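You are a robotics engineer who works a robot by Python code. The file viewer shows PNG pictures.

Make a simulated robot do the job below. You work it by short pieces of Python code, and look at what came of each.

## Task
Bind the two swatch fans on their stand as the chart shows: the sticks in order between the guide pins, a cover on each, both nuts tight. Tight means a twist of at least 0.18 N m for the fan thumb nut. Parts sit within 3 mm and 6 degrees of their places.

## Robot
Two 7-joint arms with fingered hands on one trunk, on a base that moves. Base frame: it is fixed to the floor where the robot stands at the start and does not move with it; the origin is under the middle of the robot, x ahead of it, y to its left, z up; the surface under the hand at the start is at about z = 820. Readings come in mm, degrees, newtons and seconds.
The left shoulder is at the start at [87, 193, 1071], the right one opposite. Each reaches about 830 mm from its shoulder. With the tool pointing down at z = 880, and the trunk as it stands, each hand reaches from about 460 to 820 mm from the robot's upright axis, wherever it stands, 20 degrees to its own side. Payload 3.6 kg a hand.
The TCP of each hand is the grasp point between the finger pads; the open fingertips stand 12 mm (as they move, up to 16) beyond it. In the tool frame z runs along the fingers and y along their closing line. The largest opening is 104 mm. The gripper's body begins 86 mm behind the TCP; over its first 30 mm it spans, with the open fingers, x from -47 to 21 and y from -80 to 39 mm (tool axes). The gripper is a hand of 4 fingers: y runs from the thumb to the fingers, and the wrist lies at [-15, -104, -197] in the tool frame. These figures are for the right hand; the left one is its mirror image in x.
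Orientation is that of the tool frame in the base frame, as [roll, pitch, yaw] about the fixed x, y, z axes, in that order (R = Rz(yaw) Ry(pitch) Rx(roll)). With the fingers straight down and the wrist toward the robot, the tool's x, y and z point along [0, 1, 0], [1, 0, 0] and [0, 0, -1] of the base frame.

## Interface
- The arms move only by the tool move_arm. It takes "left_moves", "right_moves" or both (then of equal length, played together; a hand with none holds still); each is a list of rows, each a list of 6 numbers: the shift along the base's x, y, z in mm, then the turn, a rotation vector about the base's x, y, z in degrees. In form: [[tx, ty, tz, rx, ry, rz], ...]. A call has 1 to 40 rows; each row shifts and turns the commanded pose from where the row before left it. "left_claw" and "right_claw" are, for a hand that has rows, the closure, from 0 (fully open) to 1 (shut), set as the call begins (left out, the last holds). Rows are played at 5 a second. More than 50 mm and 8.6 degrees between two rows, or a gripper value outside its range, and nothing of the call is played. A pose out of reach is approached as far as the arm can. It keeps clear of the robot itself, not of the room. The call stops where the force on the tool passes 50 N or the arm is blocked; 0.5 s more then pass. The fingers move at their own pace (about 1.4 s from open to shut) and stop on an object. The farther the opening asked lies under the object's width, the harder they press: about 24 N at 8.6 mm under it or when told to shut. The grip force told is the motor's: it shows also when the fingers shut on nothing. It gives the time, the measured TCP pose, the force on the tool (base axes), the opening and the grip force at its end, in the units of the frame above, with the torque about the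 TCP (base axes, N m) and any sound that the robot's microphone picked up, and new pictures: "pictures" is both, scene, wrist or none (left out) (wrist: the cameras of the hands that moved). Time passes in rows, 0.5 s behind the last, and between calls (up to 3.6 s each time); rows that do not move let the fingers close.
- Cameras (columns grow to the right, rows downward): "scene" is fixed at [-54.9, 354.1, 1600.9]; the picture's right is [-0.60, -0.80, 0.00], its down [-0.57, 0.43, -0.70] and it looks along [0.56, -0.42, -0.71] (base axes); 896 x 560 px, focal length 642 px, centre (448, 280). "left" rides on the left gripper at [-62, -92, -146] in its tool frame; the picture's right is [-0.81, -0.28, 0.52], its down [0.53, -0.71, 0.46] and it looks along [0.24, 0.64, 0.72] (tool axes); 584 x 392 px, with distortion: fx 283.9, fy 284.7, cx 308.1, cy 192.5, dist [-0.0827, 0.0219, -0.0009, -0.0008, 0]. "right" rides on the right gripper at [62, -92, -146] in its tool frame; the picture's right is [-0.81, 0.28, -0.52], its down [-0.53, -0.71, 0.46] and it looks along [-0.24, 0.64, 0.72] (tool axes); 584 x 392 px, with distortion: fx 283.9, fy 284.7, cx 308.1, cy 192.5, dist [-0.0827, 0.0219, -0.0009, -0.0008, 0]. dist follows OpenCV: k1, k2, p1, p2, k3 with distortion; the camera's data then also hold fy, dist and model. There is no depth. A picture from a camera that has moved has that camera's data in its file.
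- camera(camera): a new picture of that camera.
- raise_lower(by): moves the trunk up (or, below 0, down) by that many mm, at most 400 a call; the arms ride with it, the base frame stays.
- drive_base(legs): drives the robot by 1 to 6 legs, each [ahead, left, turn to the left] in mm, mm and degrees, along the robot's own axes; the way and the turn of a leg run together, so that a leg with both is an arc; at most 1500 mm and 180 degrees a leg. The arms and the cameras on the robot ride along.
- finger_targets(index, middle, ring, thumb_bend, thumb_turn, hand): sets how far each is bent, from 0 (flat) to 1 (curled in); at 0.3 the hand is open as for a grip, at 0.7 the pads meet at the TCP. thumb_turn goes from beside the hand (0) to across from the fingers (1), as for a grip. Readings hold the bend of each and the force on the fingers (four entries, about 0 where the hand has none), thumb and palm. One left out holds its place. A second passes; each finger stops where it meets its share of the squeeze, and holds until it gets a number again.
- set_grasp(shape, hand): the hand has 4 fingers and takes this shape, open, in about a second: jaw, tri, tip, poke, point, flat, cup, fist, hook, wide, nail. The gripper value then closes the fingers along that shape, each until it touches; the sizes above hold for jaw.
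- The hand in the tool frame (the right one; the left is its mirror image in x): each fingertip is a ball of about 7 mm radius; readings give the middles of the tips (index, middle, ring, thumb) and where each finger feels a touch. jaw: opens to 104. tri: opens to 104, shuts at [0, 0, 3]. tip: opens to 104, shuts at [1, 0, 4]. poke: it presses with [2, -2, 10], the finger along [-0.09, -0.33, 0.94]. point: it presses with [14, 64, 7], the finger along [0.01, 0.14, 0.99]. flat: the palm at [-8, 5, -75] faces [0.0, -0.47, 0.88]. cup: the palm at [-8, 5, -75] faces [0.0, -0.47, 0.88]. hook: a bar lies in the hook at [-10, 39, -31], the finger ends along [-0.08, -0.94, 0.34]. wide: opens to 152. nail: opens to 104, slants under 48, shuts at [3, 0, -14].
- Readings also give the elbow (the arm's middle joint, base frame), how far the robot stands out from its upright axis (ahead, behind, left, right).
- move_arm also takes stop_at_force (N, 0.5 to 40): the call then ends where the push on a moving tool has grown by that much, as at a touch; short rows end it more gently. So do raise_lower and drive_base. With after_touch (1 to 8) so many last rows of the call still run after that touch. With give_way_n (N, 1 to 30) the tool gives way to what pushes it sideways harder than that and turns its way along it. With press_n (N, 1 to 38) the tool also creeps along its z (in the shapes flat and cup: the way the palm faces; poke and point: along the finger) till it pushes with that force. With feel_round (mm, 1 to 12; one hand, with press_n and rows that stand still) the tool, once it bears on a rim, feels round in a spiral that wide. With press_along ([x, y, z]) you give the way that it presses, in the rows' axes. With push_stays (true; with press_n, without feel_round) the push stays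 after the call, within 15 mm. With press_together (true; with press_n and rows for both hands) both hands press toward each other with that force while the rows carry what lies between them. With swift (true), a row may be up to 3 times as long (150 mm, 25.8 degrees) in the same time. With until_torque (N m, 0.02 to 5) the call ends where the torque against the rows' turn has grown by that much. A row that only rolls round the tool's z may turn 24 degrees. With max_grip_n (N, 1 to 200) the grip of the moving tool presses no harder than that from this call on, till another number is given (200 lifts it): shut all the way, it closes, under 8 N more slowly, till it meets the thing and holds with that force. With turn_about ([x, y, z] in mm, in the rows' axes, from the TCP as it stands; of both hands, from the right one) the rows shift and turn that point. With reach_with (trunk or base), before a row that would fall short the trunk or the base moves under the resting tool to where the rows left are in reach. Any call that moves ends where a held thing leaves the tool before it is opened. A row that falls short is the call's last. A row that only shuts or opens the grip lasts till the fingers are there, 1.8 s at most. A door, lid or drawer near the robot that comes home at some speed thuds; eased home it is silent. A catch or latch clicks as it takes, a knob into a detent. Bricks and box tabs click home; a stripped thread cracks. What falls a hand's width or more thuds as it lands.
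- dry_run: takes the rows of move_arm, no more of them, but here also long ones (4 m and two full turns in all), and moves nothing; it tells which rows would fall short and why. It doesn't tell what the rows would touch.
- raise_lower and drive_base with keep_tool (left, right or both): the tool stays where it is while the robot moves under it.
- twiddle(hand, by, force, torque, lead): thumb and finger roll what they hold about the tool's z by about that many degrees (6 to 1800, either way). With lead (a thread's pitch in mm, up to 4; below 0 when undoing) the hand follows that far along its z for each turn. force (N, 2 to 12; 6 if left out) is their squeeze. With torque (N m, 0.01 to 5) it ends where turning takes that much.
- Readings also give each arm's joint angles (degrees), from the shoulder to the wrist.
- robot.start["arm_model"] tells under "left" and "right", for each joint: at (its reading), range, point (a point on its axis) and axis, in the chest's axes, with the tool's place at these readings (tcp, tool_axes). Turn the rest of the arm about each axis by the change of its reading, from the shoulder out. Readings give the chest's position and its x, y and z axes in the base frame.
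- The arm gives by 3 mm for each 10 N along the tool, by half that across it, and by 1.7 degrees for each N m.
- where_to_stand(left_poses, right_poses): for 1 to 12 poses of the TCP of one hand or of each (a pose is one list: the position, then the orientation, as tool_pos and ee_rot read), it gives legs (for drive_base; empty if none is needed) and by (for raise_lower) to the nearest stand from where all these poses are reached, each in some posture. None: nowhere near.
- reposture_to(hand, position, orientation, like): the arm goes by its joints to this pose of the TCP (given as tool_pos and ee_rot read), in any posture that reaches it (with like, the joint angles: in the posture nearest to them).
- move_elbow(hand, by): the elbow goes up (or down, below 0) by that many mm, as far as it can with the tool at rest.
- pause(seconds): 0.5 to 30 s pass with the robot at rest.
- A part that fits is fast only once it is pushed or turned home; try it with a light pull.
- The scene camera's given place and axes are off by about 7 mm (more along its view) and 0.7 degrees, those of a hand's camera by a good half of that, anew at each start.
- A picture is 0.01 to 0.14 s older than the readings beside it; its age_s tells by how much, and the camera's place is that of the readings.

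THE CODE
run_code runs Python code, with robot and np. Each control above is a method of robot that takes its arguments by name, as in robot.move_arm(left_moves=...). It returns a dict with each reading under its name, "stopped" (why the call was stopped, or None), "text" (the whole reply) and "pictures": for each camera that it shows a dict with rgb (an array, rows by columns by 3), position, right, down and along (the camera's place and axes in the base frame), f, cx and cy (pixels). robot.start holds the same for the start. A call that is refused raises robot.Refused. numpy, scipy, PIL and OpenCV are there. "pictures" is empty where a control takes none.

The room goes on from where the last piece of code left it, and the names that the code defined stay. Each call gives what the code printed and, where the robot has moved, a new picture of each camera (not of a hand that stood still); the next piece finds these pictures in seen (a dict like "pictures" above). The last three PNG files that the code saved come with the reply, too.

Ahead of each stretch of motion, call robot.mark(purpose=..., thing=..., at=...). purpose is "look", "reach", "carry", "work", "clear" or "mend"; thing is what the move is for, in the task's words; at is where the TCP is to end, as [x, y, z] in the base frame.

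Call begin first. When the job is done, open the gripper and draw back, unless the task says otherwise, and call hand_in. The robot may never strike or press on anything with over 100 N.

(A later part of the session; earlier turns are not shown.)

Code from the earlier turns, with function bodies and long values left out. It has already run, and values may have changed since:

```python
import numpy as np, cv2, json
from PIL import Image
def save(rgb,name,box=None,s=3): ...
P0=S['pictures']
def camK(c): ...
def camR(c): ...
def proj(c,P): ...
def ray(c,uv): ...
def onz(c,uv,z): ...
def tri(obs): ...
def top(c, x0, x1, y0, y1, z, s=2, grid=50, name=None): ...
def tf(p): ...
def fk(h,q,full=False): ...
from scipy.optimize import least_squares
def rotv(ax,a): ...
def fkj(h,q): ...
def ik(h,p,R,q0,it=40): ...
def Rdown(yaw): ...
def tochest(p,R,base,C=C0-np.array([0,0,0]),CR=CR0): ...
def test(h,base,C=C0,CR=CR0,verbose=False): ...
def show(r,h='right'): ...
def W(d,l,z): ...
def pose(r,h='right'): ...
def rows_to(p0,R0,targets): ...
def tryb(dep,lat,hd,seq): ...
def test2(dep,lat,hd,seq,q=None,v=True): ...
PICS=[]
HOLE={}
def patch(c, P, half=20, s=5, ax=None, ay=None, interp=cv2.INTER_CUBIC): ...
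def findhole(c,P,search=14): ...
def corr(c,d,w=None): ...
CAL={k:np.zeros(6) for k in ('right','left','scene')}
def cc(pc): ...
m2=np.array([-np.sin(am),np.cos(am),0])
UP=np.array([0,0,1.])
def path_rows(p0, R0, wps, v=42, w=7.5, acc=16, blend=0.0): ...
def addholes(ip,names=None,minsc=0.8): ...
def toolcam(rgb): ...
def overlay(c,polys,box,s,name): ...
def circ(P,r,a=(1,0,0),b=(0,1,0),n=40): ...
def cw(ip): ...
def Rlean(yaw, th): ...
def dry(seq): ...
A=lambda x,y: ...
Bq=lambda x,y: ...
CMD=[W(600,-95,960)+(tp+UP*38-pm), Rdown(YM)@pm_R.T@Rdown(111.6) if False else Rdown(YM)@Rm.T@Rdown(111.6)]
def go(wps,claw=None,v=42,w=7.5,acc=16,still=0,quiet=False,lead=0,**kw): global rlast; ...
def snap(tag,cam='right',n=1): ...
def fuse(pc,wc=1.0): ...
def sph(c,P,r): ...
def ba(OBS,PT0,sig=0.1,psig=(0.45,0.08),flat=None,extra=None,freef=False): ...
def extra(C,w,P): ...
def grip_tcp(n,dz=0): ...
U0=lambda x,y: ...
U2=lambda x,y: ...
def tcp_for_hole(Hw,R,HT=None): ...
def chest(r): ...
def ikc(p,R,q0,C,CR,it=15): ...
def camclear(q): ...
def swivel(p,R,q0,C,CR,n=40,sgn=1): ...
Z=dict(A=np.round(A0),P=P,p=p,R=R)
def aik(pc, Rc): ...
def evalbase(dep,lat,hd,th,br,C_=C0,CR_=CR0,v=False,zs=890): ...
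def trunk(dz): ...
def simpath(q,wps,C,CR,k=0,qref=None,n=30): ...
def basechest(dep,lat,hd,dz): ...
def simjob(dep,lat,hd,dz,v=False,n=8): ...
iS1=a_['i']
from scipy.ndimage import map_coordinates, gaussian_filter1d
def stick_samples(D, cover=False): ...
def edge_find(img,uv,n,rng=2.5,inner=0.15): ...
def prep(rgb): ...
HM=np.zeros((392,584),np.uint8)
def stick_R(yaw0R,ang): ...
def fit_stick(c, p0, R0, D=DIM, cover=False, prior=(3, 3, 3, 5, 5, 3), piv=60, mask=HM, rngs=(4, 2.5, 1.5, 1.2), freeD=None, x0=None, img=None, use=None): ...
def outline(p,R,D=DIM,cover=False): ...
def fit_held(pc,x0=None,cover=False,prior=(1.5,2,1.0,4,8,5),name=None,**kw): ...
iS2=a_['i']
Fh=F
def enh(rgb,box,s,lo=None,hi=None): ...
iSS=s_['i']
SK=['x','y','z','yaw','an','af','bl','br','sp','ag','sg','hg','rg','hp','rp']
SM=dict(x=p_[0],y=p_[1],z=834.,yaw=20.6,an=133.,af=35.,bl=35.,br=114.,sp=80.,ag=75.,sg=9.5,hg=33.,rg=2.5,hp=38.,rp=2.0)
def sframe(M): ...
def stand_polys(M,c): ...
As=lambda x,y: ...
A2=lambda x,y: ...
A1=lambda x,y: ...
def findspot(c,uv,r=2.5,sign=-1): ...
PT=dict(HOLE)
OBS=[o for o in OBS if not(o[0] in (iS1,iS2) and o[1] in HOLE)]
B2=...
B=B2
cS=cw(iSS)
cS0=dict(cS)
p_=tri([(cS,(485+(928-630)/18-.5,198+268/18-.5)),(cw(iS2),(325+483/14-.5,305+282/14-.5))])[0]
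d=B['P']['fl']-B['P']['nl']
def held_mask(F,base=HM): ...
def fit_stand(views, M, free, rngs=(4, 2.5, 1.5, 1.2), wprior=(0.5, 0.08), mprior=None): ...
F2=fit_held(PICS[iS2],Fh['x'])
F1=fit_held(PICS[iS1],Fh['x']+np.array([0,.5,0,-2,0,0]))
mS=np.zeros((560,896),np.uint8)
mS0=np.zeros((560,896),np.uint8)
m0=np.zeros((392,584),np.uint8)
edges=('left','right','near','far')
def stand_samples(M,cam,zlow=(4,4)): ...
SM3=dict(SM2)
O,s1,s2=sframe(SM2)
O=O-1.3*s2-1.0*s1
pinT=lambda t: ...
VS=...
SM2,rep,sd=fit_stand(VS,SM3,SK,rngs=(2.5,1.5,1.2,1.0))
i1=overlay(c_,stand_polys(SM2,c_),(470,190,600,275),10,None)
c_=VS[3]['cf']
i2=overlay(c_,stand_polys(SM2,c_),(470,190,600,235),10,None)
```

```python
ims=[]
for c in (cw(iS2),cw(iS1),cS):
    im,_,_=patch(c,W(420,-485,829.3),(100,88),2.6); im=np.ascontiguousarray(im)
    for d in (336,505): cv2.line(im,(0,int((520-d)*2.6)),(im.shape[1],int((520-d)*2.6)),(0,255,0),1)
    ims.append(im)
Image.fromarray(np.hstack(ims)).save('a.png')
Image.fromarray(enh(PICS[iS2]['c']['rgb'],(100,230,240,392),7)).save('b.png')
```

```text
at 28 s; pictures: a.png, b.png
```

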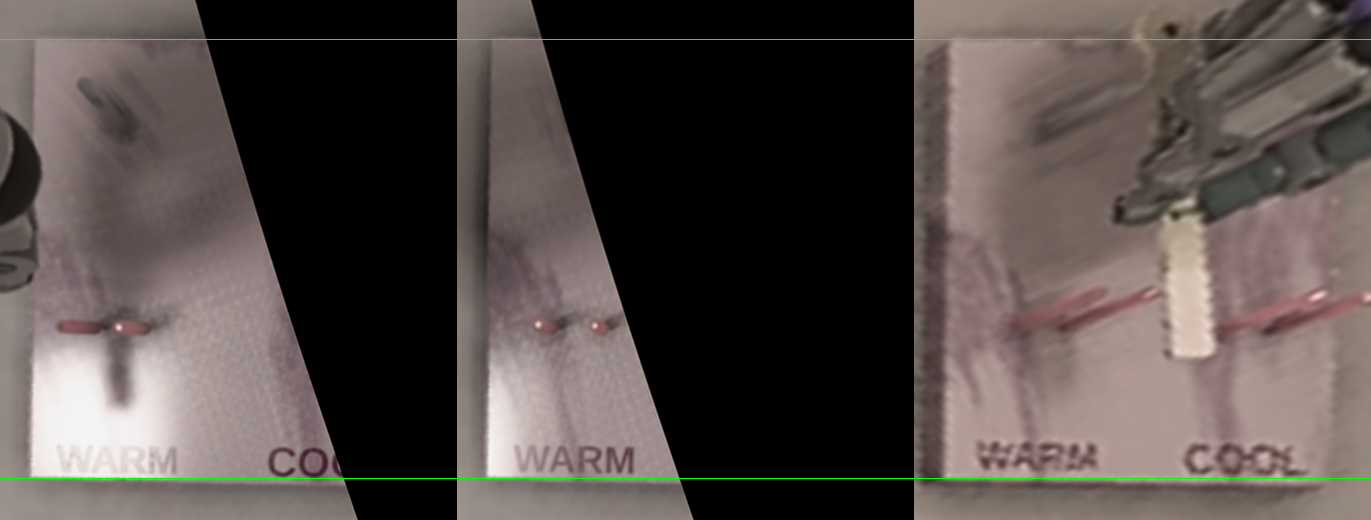

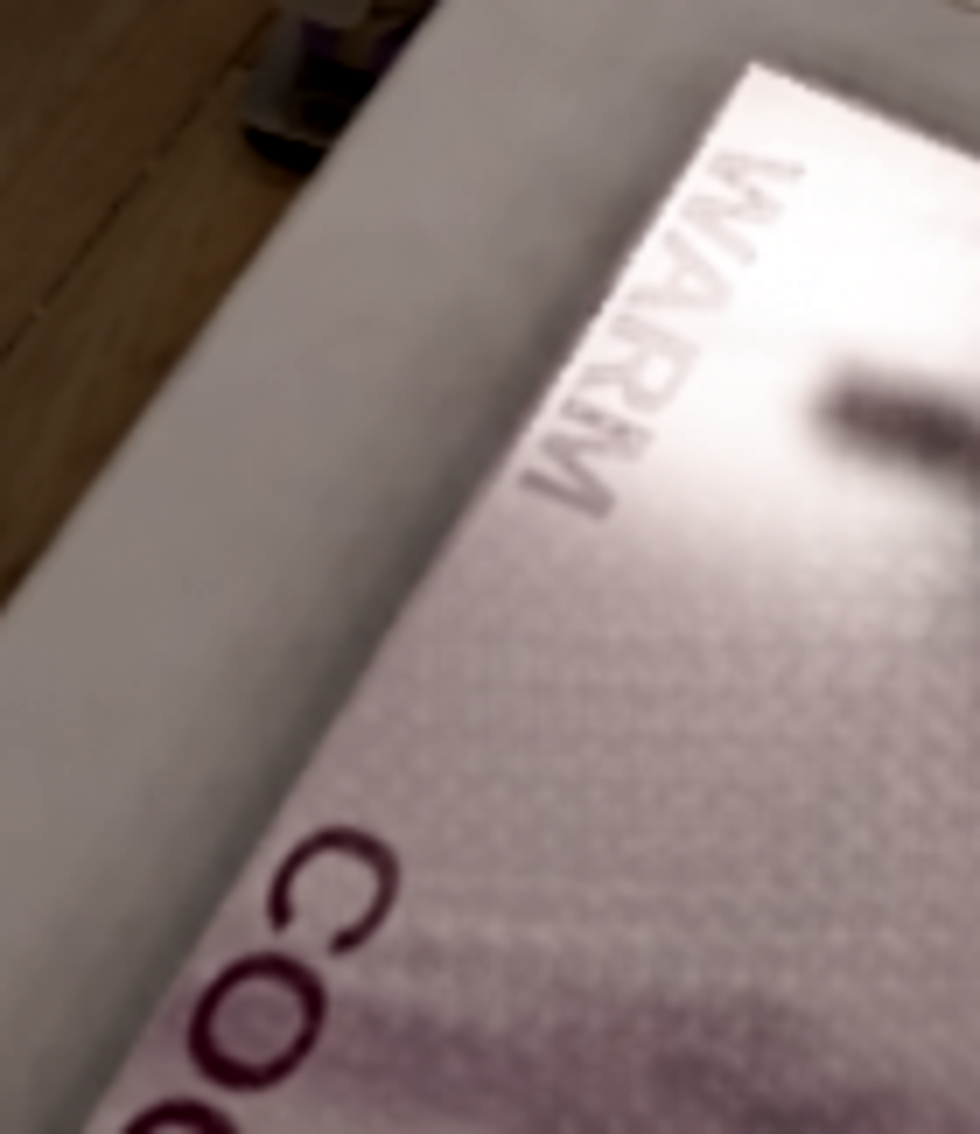

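```python
def edge_find(img,uv,n,rng=2.5,inner=0.15,strong=0.8,rel=0.3):
    t=np.arange(-rng-1,rng+1.01,0.125)
    xy=uv[:,None,:]+t[None,:,None]*n[:,None,:]; tg=np.c_[-n[:,1],n[:,0]]
    prof=0
    for o in (-0.6,0,0.6):
        q=xy+o*tg[:,None,:]
        prof=prof+np.stack([map_coordinates(img[...,k],[q[...,1],q[...,0]],order=3,prefilter=False,mode='nearest') for k in range(3)],-1)/3
    d=np.gradient(prof,0.125,axis=1); lum=d.mean(-1,keepdims=True); g=np.sqrt(lum[...,0]**2+4*((d-lum)**2).mean(-1))
    off=np.full(len(uv),np.nan); st=np.zeros(len(uv))
    ispk=np.zeros_like(g,bool); ispk[:,1:-1]=(g[:,1:-1]>=g[:,:-2])&(g[:,1:-1]>g[:,2:]); ispk&=np.abs(t)<=rng
    for i in range(len(uv)):
        gi=g[i]; pk=np.nonzero(ispk[i])[0]
        if not len(pk): continue
        mx=gi[pk].max(); pk=pk[gi[pk]>max(rel*gi.max(),2.5)]
        if not len(pk): continue
        k=pk[np.argmin(np.abs(t[pk])+inner*t[pk]-strong*gi[pk]/mx)]
        off[i]=t[k]+0.125*0.5*(gi[k-1]-gi[k+1])/(gi[k-1]-2*gi[k]+gi[k+1]); st[i]=gi[k]
    return off,st
def rob(r,c=1.5): return np.sign(r)*c*np.sqrt(np.log1p((r/c)**2))
def fit_stand(views,M,free,rngs=(3,2,1.5,1.2),wprior=(0.5,0.08),mprior=None,extra=None):
    M=dict(M); x=np.r_[[M[k] for k in free],np.concatenate([v.get('w0',np.zeros(6)) for v in views])]; nf=len(free); Z6=np.zeros(6)
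    for v in views:
        if 'img' not in v: v['img']=prep(v['c']['rgb'])
    def mod(x): m=dict(M); m.update(dict(zip(free,x[:nf]))); return m
    for rng in rngs:
        meas=[]
        for k,v in enumerate(views):
            c=corr(v['c'],Z6,x[nf+6*k:nf+6*k+6]); P,N,Tg,T=stand_samples(mod(x),c['position'],v.get('zlow',(4,4))); uv=proj(c,P)
            tg=proj(c,P+.2*Tg)-uv; n=np.c_[tg[:,1],-tg[:,0]]; n/=np.linalg.norm(n,axis=1)[:,None]+1e-9; n*=np.sign(((proj(c,P+.2*N)-uv)*n).sum(1))[:,None]
            H,Wd=v['img'].shape[:2]; ok=(uv[:,0]>5)&(uv[:,0]<Wd-6)&(uv[:,1]>5)&(uv[:,1]<H-6)
            edge=np.isin(T,['left','right','near','far'])
            for key,sel in (('mask',slice(None)),('emask',edge)):
                if v.get(key) is not None:
                    ui=np.clip(np.round(uv).astype(int),0,[Wd-1,H-1]); ok[sel]&=(v[key][ui[:,1],ui[:,0]]==0)[sel]
            ok&=np.array([bool(v['use'](t)) for t in T])
            off=np.full(len(P),np.nan); st=np.zeros(len(P))
            for sel,rr in ((ok&edge,rng),(ok&~edge,min(rng,1.8))):
                if sel.any(): off[sel],st[sel]=edge_find(v['img'],uv[sel],n[sel],rr,inner=0.0,strong=3,rel=0.45)
            ok&=~np.isnan(off); meas.append((ok,(uv+n*np.nan_to_num(off)[:,None])[ok],n[ok],(np.clip(st/12,.3,1)*np.where(edge,.5,1)/.25)[ok],T[ok],P))
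        def f(x,raw=False):
            out=[];pri=[]
            for k,v in enumerate(views):
                w=x[nf+6*k:nf+6*k+6]; c=corr(v['c'],Z6,w); ok,tgt,n,wt,T,P=meas[k]
                if nf: P=stand_samples(mod(x),c['position'],v.get('zlow',(4,4)))[0]
                e=((proj(c,P[ok])-tgt)*n).sum(1); out.append(e if raw else rob(e*wt)); wp=v.get('wp',wprior); pri.append(w/np.r_[[wp[0]]*3,[wp[1]]*3])
            if raw: return out
            if nf: pri.append((x[:nf]-np.array([M[k] for k in free]))/np.array([(mprior or {}).get(k,5.) for k in free]))
            if extra: pri.append(np.atleast_1d(extra(mod(x))))
            return np.concatenate(out+pri)
        s=least_squares(f,x); x=s.x
    rep=[]; E=f(x,True)
    for k,v in enumerate(views):
        T=meas[k][4]; r=E[k]
        rep.append({str(t):(int((T==t).sum()),round(float(np.median(r[T==t])),2)) for t in np.unique(T)}); v['w']=x[nf+6*k:nf+6*k+6]; v['cf']=corr(v['c'],Z6,v['w'])
    return mod(x),rep,np.sqrt(np.diag(np.linalg.pinv(s.jac.T@s.jac)))
p_=W(470,-445,829.3); SM3=dict(SM2); SM3.update(x=p_[0],y=p_[1],z=829.3,yaw=20.7,an=134,af=34.7,bl=35,br=114.5,sp=79.5,ag=76.3,sg=9.7,hg=34,hp=43)
sym=lambda m:(m['br']-m['sp']-m['bl'])/0.15
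SM2,rep,sd=fit_stand(VS,SM3,SK,rngs=(2.5,1.5,1.2),extra=sym)
print({k:round(float(v),2) for k,v in SM2.items()}); print(np.round(sd[:15],2))
for v,r_ in zip(VS,rep): print(np.round(v['w'],2),r_)
overlay(VS[0]['cf'],stand_polys(SM2,VS[0]['cf']),(110,230,400,392),4.8,'a.png')
c_=dict(VS[2]['cf']); i1=overlay(c_,stand_polys(SM2,c_),(470,190,600,275),10,None); c_=VS[3]['cf']; i2=overlay(c_,stand_polys(SM2,c_),(470,190,600,235),10,None); Image.fromarray(np.vstack([i1,i2])).save('b.png')
```

```text
{'x': 600.27, 'y': -240.74, 'z': 829.4, 'yaw': 20.95, 'an': 134.8, 'af': 34.87, 'bl': 34.77, 'br': 113.84, 'sp': 79.0, 'ag': 76.68, 'sg': 9.67, 'hg': 33.2, 'rg': 2.35, 'hp': 43.54, 'rp': 2.43}
[0.41 0.36 0.59 0.05 0.29 0.15 0.09 0.28 0.28 0.21 0.05 0.2  0.03 0.39 0.06]
[-0.15 -0.49  0.89  0.01  0.17 -0.08] {'cap00': (11, -0.72), 'cap01': (11, 0.21), 'far': (25, -0.01), 'left': (37, 0.05), 'near': (27, 0.24), 'pin00': (20, -0.1), 'pin01': (20, -0.21), 'post0': (12, -0.0), 'tip0': (11, 0.03)}
[-0.03  0.6  -0.79 -0.08  0.04 -0.12] {'cap00': (11, 0.24), 'cap01': (11, 0.16), 'far': (6, -0.39), 'left': (60, -0.07), 'near': (21, -0.01), 'pin00': (20, 0.34), 'pin01': (20, 0.21)}
[-0.84 -0.08  0.   -0.03  0.01  0.04] {'cap00': (11, 0.02), 'cap10': (11, -0.05), 'cap11': (11, 0.13), 'far': (22, 0.07), 'left': (60, 0.06), 'near': (60, -0.11), 'pin00': (18, 0.03), 'pin01': (14, 0.09), 'pin10': (14, 0.14), 'pin11': (19, 0.23), 'right': (36, -0.12)}
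[-0.98  0.24  0.13 -0.02 -0.01  0.03] {'far': (55, 0.09), 'left': (53, 0.06), 'shank0': (20, -0.01)}
[ 0.17 -0.15 -0.12 -0.03  0.01  0.05] {'far': (56, -0.15), 'left': (60, 0.01), 'near': (11, 0.01)}
[ 0.22  0.02  0.    0.01 -0.03  0.06] {'far': (35, 0.02), 'left': (21, -0.06), 'right': (26, -0.14)}
at 28 s; pictures: a.png, b.png
```

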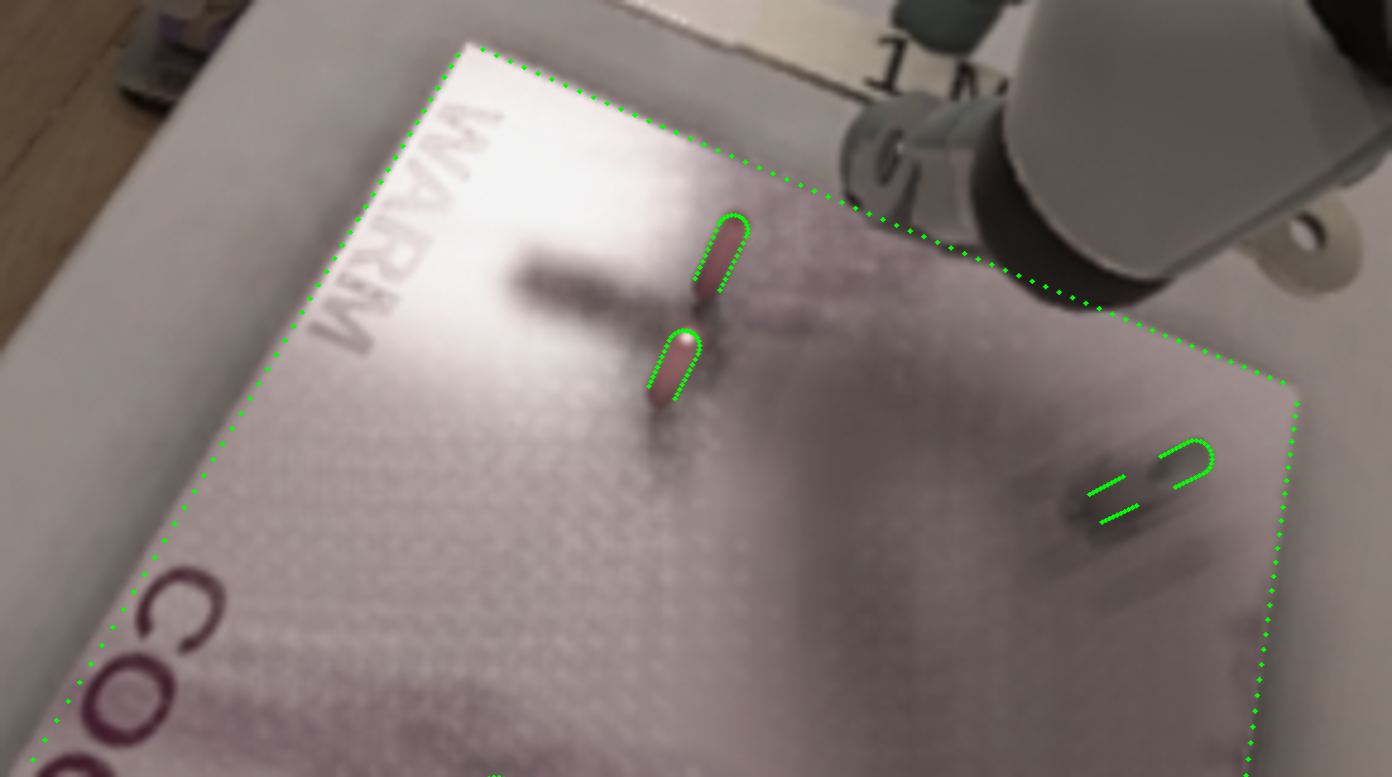

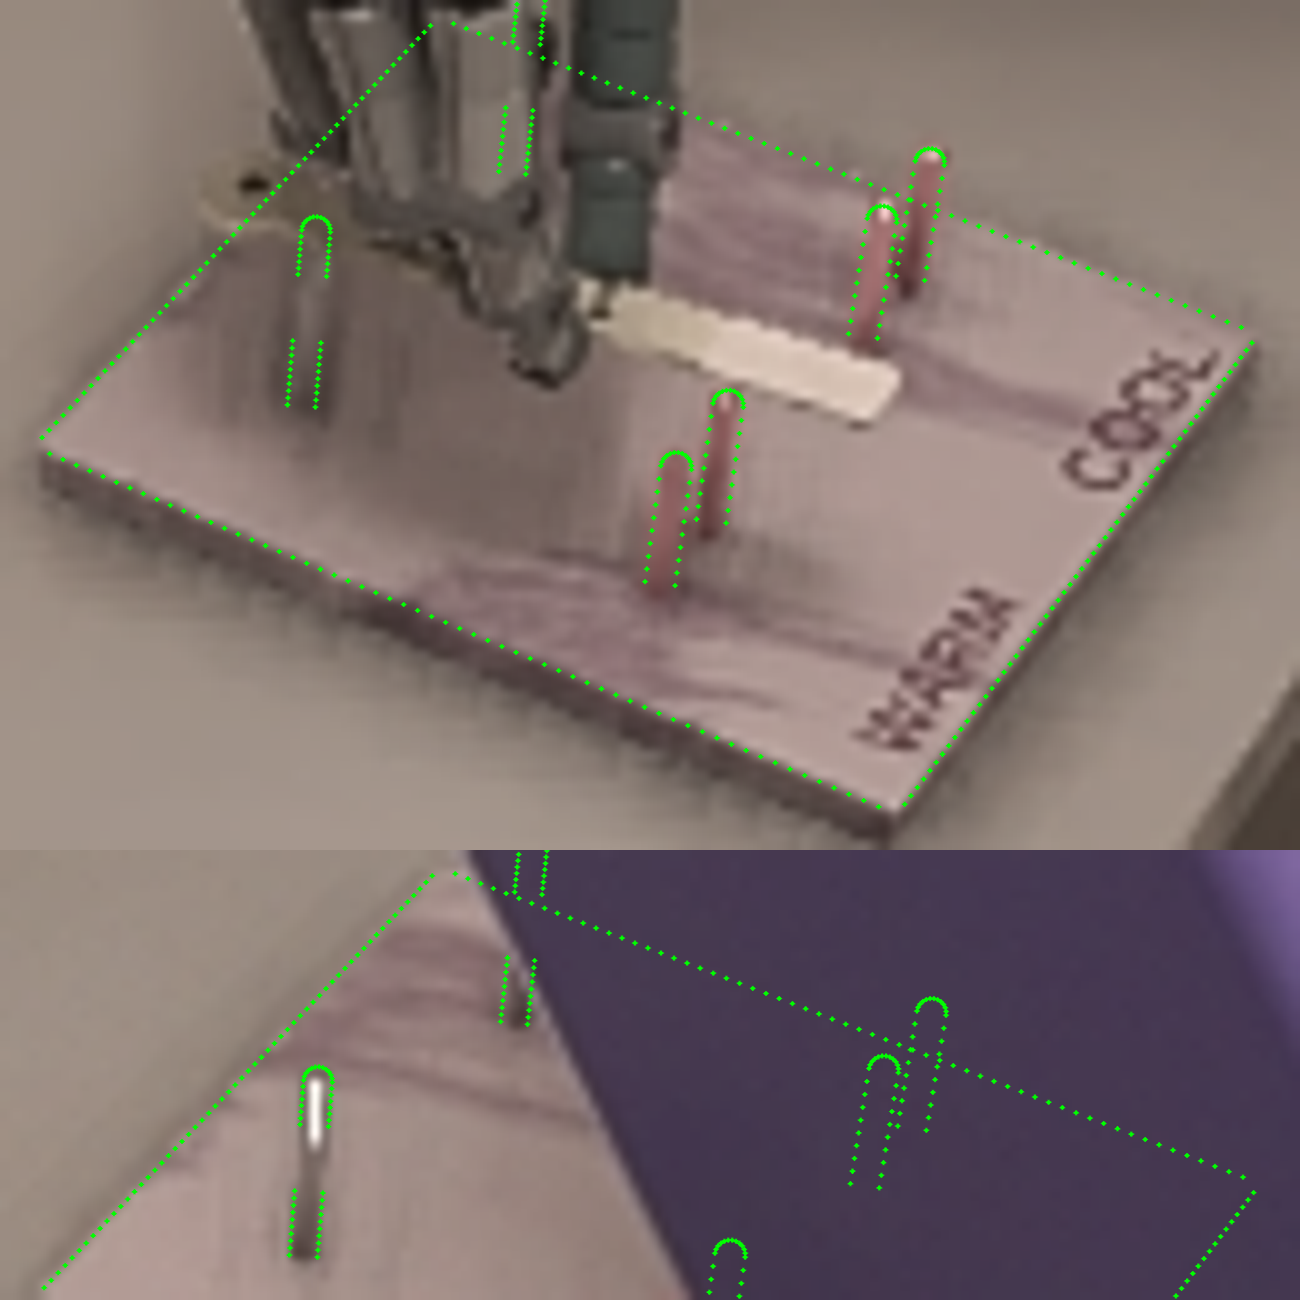

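```python
VS[2]['wp']=VS[3]['wp']=(8,0.5)
SM3=dict(SM2); SM3.update(yaw=20.6,an=134.3)
SM2,rep,sd=fit_stand(VS,SM3,SK,rngs=(3,2,1.5,1.2),extra=sym)
print({k:round(float(v),2) for k,v in SM2.items()}); print(np.round(sd[:15],2))
for v,r_ in zip(VS,rep): print(np.round(v['w'],2),r_)
overlay(VS[0]['cf'],stand_polys(SM2,VS[0]['cf']),(110,230,400,392),4.8,'a.png')
def inS(P,M=None):
    O,s1,s2=sframe(M or SM); d=np.asarray(P)-O; return np.round([d@s1,d@s2,d[2]],2)
SM=SM2
c=VS[0]['cf']; tcm=toolcam(None)
def tool_of(c):
    R=camR(c).T@camR(tcm); return c['position']-R@tcm['position'],R
pT,RT=tool_of(c); Hw=pT+RT@F2['p']
uvS=findspot(VS[2]['cf'],(495,207.9),1.6); P,e=tri([(VS[2]['cf'],uvS),(c,proj(c,Hw))]); print(inS(Hw),inS(P),e,uvS)
overlay(VS[2]['cf'],outline(Hw,RT@F2['R']),(480,195,570,240),15,'b.png');
```

```text
{'x': 600.2, 'y': -240.82, 'z': 829.0, 'yaw': 20.99, 'an': 134.82, 'af': 35.16, 'bl': 34.91, 'br': 113.99, 'sp': 78.99, 'ag': 76.59, 'sg': 9.69, 'hg': 33.39, 'rg': 2.36, 'hp': 44.09, 'rp': 2.4}
[0.44 0.37 0.73 0.06 0.37 0.19 0.11 0.41 0.4  0.25 0.05 0.24 0.03 0.43 0.06]
[-0.17 -0.57  0.78  0.02  0.14 -0.03] {'cap00': (11, -0.72), 'cap01': (11, 0.16), 'far': (25, -0.01), 'left': (37, 0.05), 'near': (32, 0.28), 'pin00': (20, -0.11), 'pin01': (20, -0.2), 'post0': (12, -0.01), 'tip0': (11, 0.01)}
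[-0.02  0.52 -0.75 -0.08  0.04 -0.09] {'cap00': (11, 0.2), 'cap01': (11, 0.1), 'far': (6, -0.41), 'left': (60, -0.05), 'near': (22, 0.0), 'pin00': (20, 0.36), 'pin01': (20, 0.18)}
[-5.   -0.71  0.71 -0.01 -0.08  0.19] {'cap00': (11, 0.08), 'cap10': (11, -0.06), 'cap11': (11, 0.14), 'far': (23, 0.02), 'left': (60, 0.06), 'near': (60, -0.11), 'pin00': (18, 0.03), 'pin01': (14, 0.1), 'pin10': (14, 0.13), 'pin11': (19, 0.26), 'right': (36, -0.19)}
[-13.41   3.34   1.67  -0.17  -0.28   0.35] {'far': (58, 0.01), 'left': (54, 0.03), 'shank0': (20, -0.02)}
[ 0.06 -0.08 -0.04 -0.03  0.02  0.07] {'far': (56, -0.12), 'left': (60, 0.0), 'near': (11, 0.08)}
[ 0.2   0.12 -0.    0.03 -0.03  0.06] {'far': (35, 0.04), 'left': (21, -0.04), 'right': (25, 0.03)}
[-0.66 26.08 70.92] [-0.6  26.46 70.11] [array([-0.13, -0.11]), array([-0.42, -0.05])] [494.97515849 207.9632518 ]
at 28 s; pictures: a.png, b.png
```

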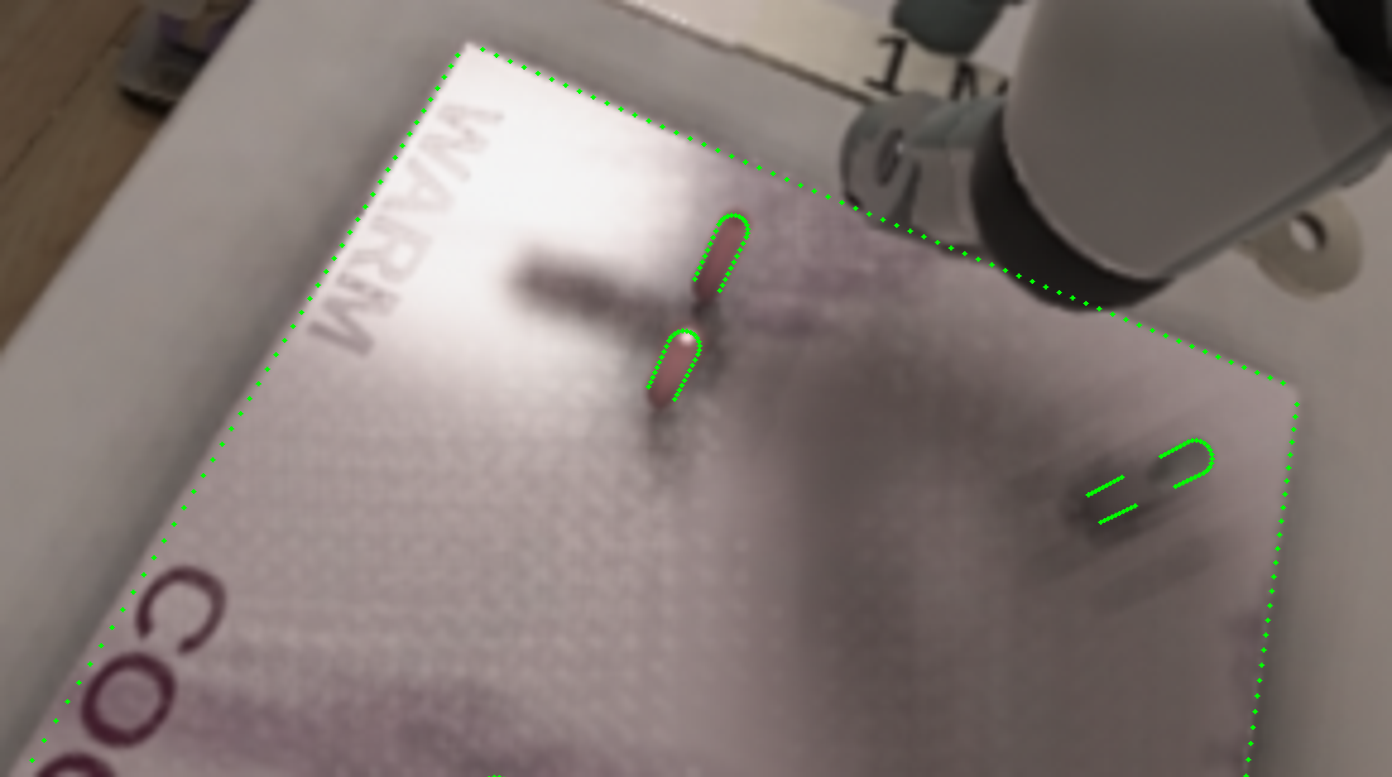

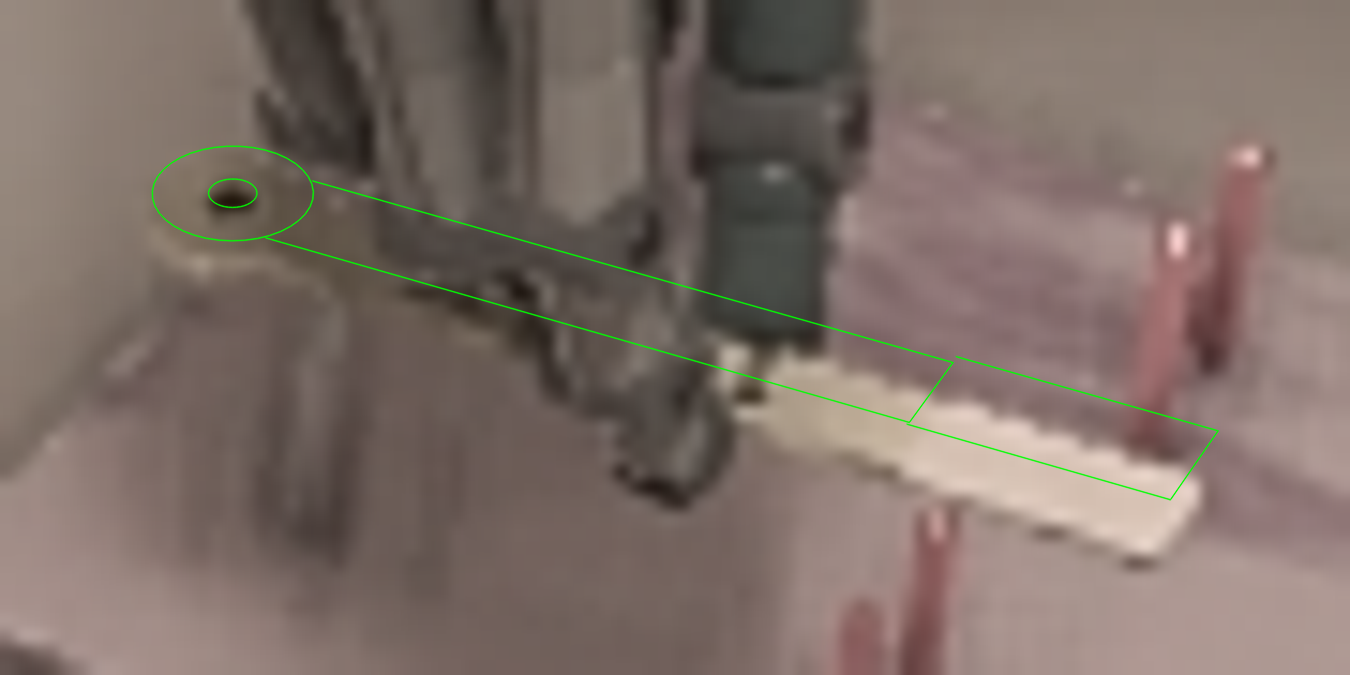

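```python
print(F2['x'],F2['res'])
cs=VS[2]['cf']; cr=VS[0]['cf']
Z=dict(Z)
zs=lambda x,y:(480+x/15-.5,195+y/15-.5)
for nm,us,a in (('end',zs(1178,520),115.4),('paint',zs(928,437),84.8)):
    Pw=Hw+RT@F2['R']@np.array([a,0,0]); P,e=tri([(cs,us),(cr,proj(cr,Pw))]); print(nm,inS(Pw),inS(P),e, np.round(RT.T@(P-pT),1))
tips=[pT+RT@np.array(t) for t in ([1,10.5,3.5],[0,-12,2.7])]; print([inS(t) for t in tips])
overlay(cs,[(sph(cs,t,7),(0,255,0)) for t in tips],(480,195,570,240),15,'b.png')
overlay(toolcam(PICS[iS2]['c']['rgb']),outline(F2['p'],F2['R'])+[(sph(tcm,np.array(t),7),(255,255,0)) for t in ([1,10.5,3.5],[0,-12,2.7])],(205,195,405,305),7,'a.png');
```

```text
[-1.19657022 -0.3822957  -0.04530737  4.00848751 -3.61288255 -1.06258914] {np.str_('end'): (11, 0.02), np.str_('hole'): (13, 0.12), np.str_('paint+1'): (24, 0.04), np.str_('paint-1'): (24, -0.05), np.str_('ring'): (25, 0.25), np.str_('side+1'): (15, -0.46), np.str_('side-1'): (14, -0.26), np.str_('start'): (9, 0.48)}
end [-115.52   18.12   78.7 ] [-116.25   21.13   73.64] [array([0.27, 0.04]), array([0.68, 0.07])] [53.2 -1.1 17.3]
paint [-85.06  20.23  76.63] [-85.73  22.47  72.37] [array([-0.32, -0.1 ]), array([-0.84, -0.08])] [23.5  0.2 10.5]
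[array([-62.23,  32.69,  73.22]), array([-61.08,  10.19,  73.59])]
at 28 s; pictures: b.png, a.png
```

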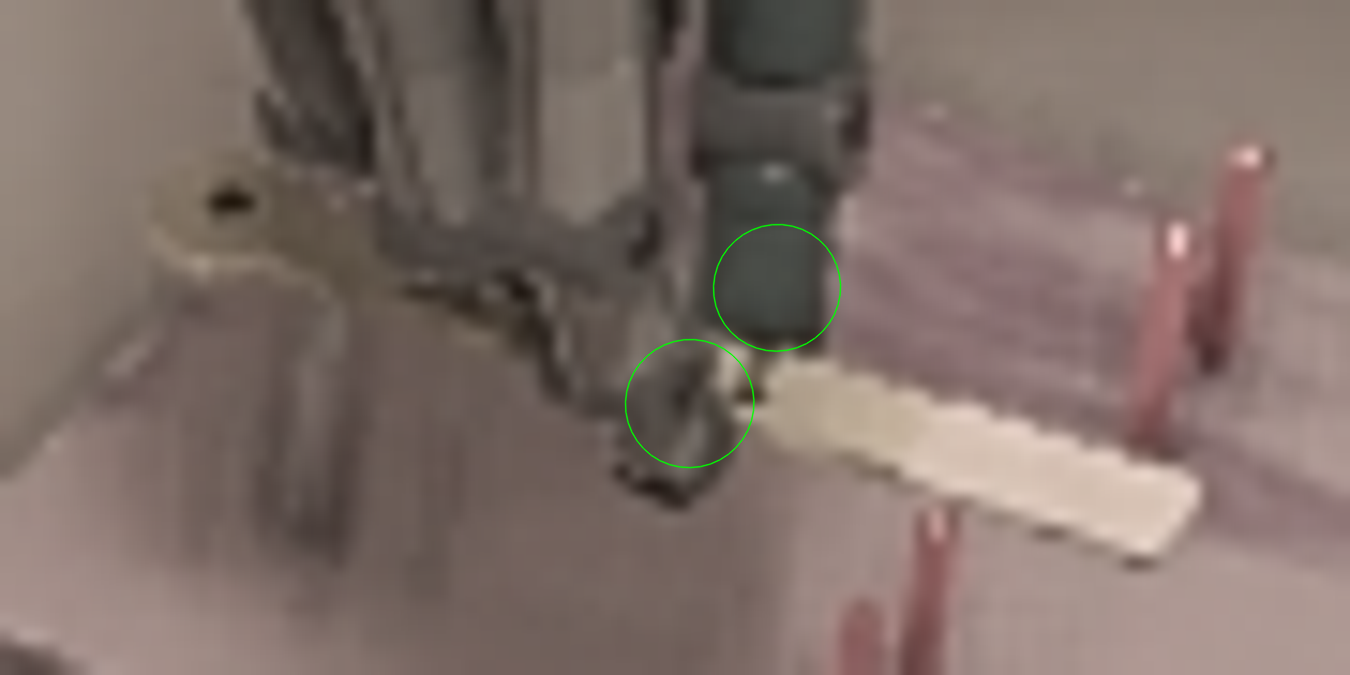

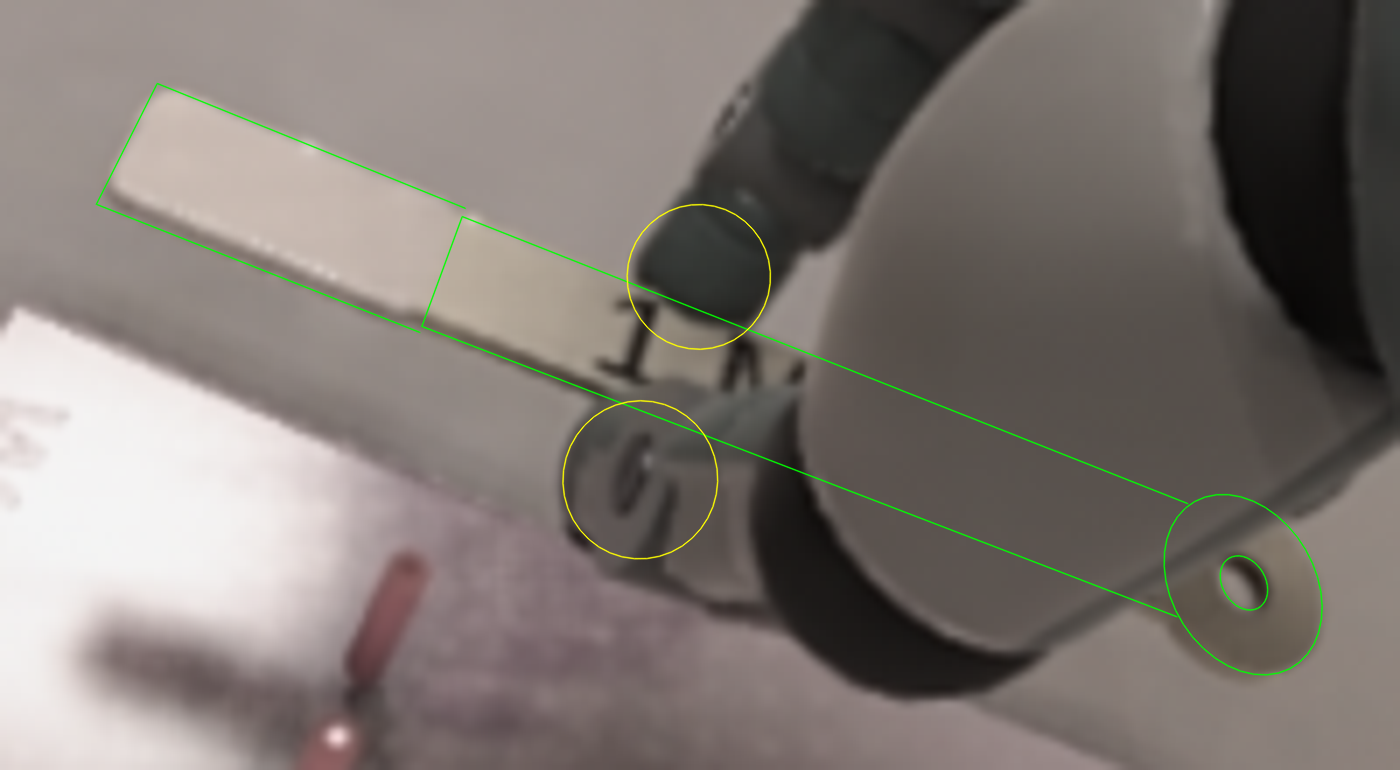

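```python
def move_hole(Hw,d,dyaw=0,dpitch=0,**kw):
    # shift the hole by d (stand axes) and turn about it
    O,s1,s2=sframe(SM); Rz=rotv(UP,np.radians(dyaw))@rotv(s2,np.radians(dpitch))
    p=Hw+Rz@(CMD[0]-Hw)+d[0]*s1+d[1]*s2+d[2]*UP
    return go([(p,Rz@CMD[1])],**kw)
Hs=CMD[0]+CMD[1]@np.array([-59,1.9,-10.5])
r=move_hole(Hs,[0.6,-26.4,-7],dyaw=-2.6,v=12,acc=6)
a_=snap('hover1',n=6); fuse(a_,0); s_=snap('hover1','scene',n=8)
Image.fromarray(enh(a_['c']['rgb'],(335,255,405,325),12)).save('a.png'); Image.fromarray(enh(s_['c']['rgb'],(485,192,575,252),14)).save('b.png')
F=fit_held(a_,F2['x'],name='c.png'); print(np.round(F['x'],2),np.round(F['p'],2),proj(tcm,F['p']),proj(tcm,F2['p']))
```

```text
t 28.8 stop None pos [545.3, -261.8, 896.1] rot [179.6, -15.1, -161.5] F [-0.1, -0.2, 0.1] T [-0.01, 0.01, 0.01] w 8.7 gf 5.9 ff [4.9, 0.0, 0.0, 0.0, 4.9, 0.0]
  tips [[1.6, 11.2, 3.6], [-9.4, -1.9, -58.9], [-24.6, -3.2, -66.0], [-0.5, -12.4, 2.5]] bend [0.66, 1.0, 1.0, 0.66, 1.0] q [60.1, 81.6, -69.7, 66.3, 133.2, -80.5, -98.0]
  rows 4 err [-1.06 -0.07 -1.16] [ 0.33  0.22 -0.  ] elbow [389.9, -391.2, 1214.8]
[-1.2  -0.4  -0.05  4.05 -3.68 -1.2 ] [-59.01   4.01 -10.47] [382.18208219 277.70589876] [382.22278224 277.75003791]
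at 29 s; pictures: scene, right, a.png, b.png, c.png
```

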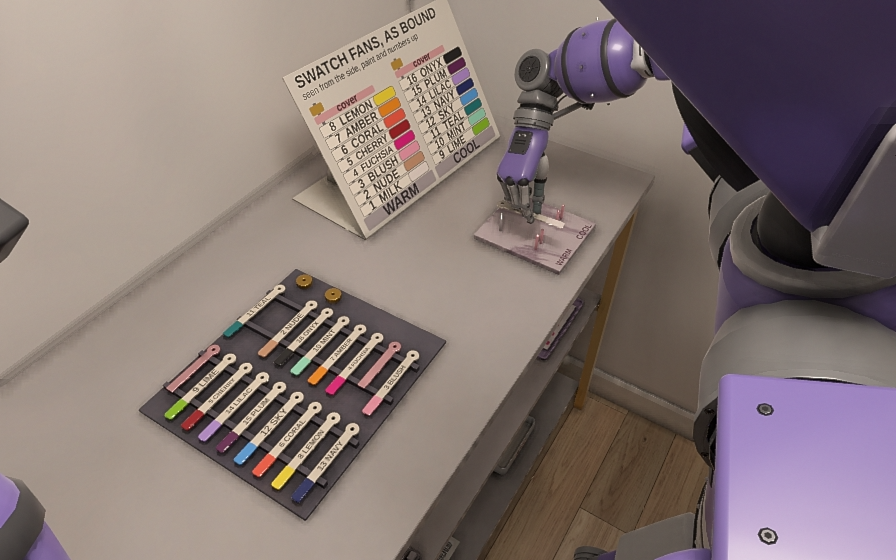

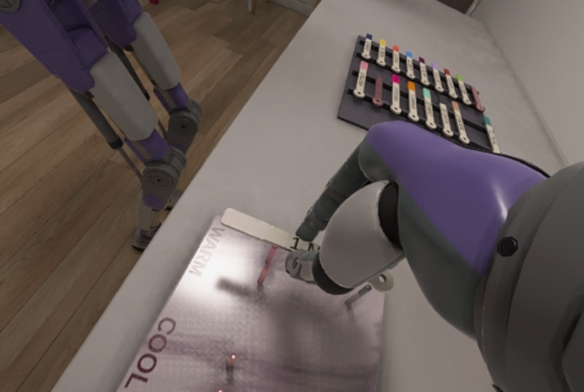

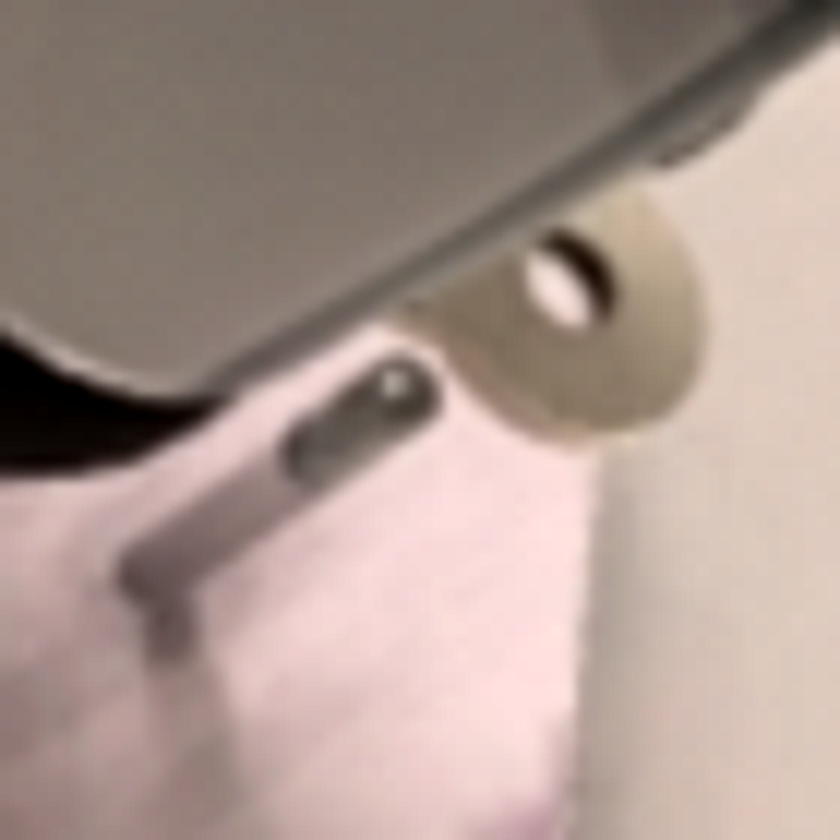

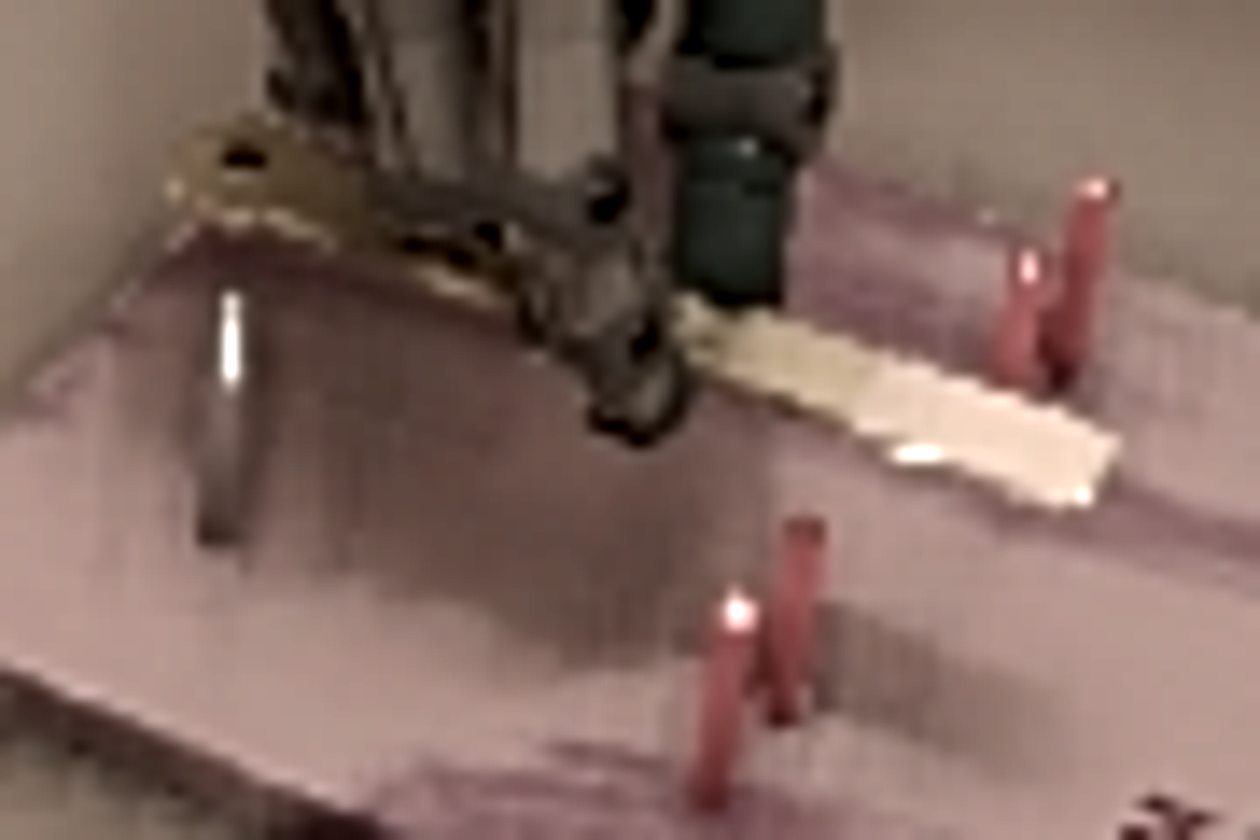

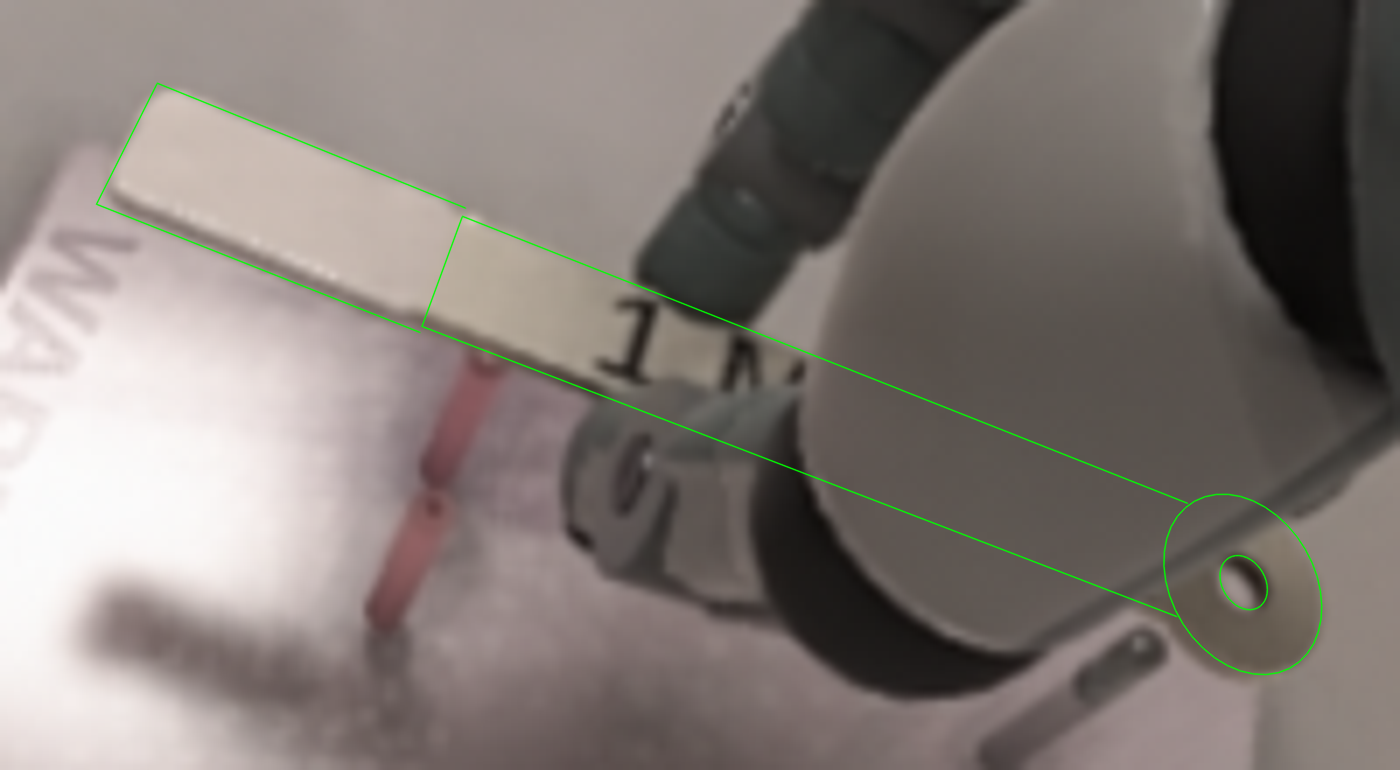

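```python
iH1,iH1s=a_['i'],s_['i']
def cc(pc): return corr(pc['c'],CAL[pc['cam']])
mH=held_mask(F); 
mP=mH.copy(); cv2.circle(mP,(367,288),7,0,-1); cv2.fillPoly(mP,[np.array([(342,304),(365,284),(371,291),(346,309)],np.int32)],0)
cv2.circle(mP,(382,278),13,1,-1)
v=dict(c=cc(a_),mask=mP,use=lambda t:t in ('near','far','post0','tip0','shank0') or (pinT(t)))
_,rep,_=fit_stand([v],SM,[],rngs=(3,2,1.5,1.2)); print(np.round(v['w'],2),rep)
overlay(v['cf'],stand_polys(SM,v['cf']),(110,200,400,392),4.8,'a.png')
overlay(v['cf'],stand_polys(SM,v['cf']),(335,255,405,325),12,'b.png')
O,s1,s2=sframe(SM)
for k in (2,3): print([np.round(proj(VS[k]['cf'],O+UP*z),2) for z in (0,20,41.7,63)])
g=s_['c']['rgb'].astype(float).mean(2)
for row in range(212,232,2): print(row,np.round(g[row,496:507]).astype(int),np.round(P0['scene']['rgb'].astype(float).mean(2)[row,496:507]).astype(int))
uvS=findspot(s_['c'],(502,203),1.6); print(uvS)
for k in (2,3):
    P,e=tri([(VS[k]['cf'],uvS),(v['cf'],proj(tcm,F['p']))]); print(inS(P),e)
```

```text
[ 0.14 -0.42  1.29 -0.06  0.2  -0.2 ] [{'cap01': (10, -0.68), 'cap10': (8, 0.75), 'far': (28, -0.03), 'near': (34, 0.37), 'pin00': (15, 0.02), 'pin01': (20, 0.01), 'pin10': (12, 0.0), 'post0': (16, 0.03), 'shank0': (18, 0.0), 'tip0': (11, 0.02)}]
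[array([499.78, 230.56]), array([500.47, 222.01]), array([501.25, 212.48]), array([502.03, 202.86])]
[array([499.78, 230.59]), array([500.47, 222.06]), array([501.24, 212.56]), array([502.01, 202.98])]
212 [96 95 92 90 79 90 77 81 80 78 77] [133 131 132 130 112 117 104 129 131 130 127]
214 [113 106 103  98  93 197 101  85  85  89  89] [155 152 149 148 114 251 133 146 145 146 144]
216 [109 105 102  94 109 251 107  79  83  90  92] [149 151 148 147 117 250 113 146 147 149 151]
218 [113 109 102  94 118 248 116  79  82  90  93] [154 153 148 147 117 247 122 145 146 150 150]
220 [114 111 102 105 115 118  95  85  89  94 100] [157 154 148 146 110 112 111 147 146 149 151]
222 [118 107  99 102 115 116  96  87  91 100  99] [156 150 146 142 110 109 133 144 145 151 150]
224 [126 119 110 107 107 107  93  89 100 104 103] [152 147 144 120 103 102 131 140 147 151 151]
226 [137 129 129 103  97  98  89  95 106 111 109] [149 139 148 107  92  95 136 138 147 152 150]
228 [136 128 132  94  89  93  91 101 110 114 113] [144 135 144  94  84  90 129 136 144 150 149]
230 [145 136 139  81  78  84  97 112 122 122 118] [152 140 145  81  74  91 126 136 150 148 149]
[502.00856795 202.77701789]
[ 0.19 -0.07 63.15] [array([-0.05, -0.04]), array([-0.16, -0.01])]
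[ 0.17 -0.15 63.31] [array([-0.02, -0.02]), array([-0.08, -0.01])]
at 29 s; pictures: a.png, b.png
```

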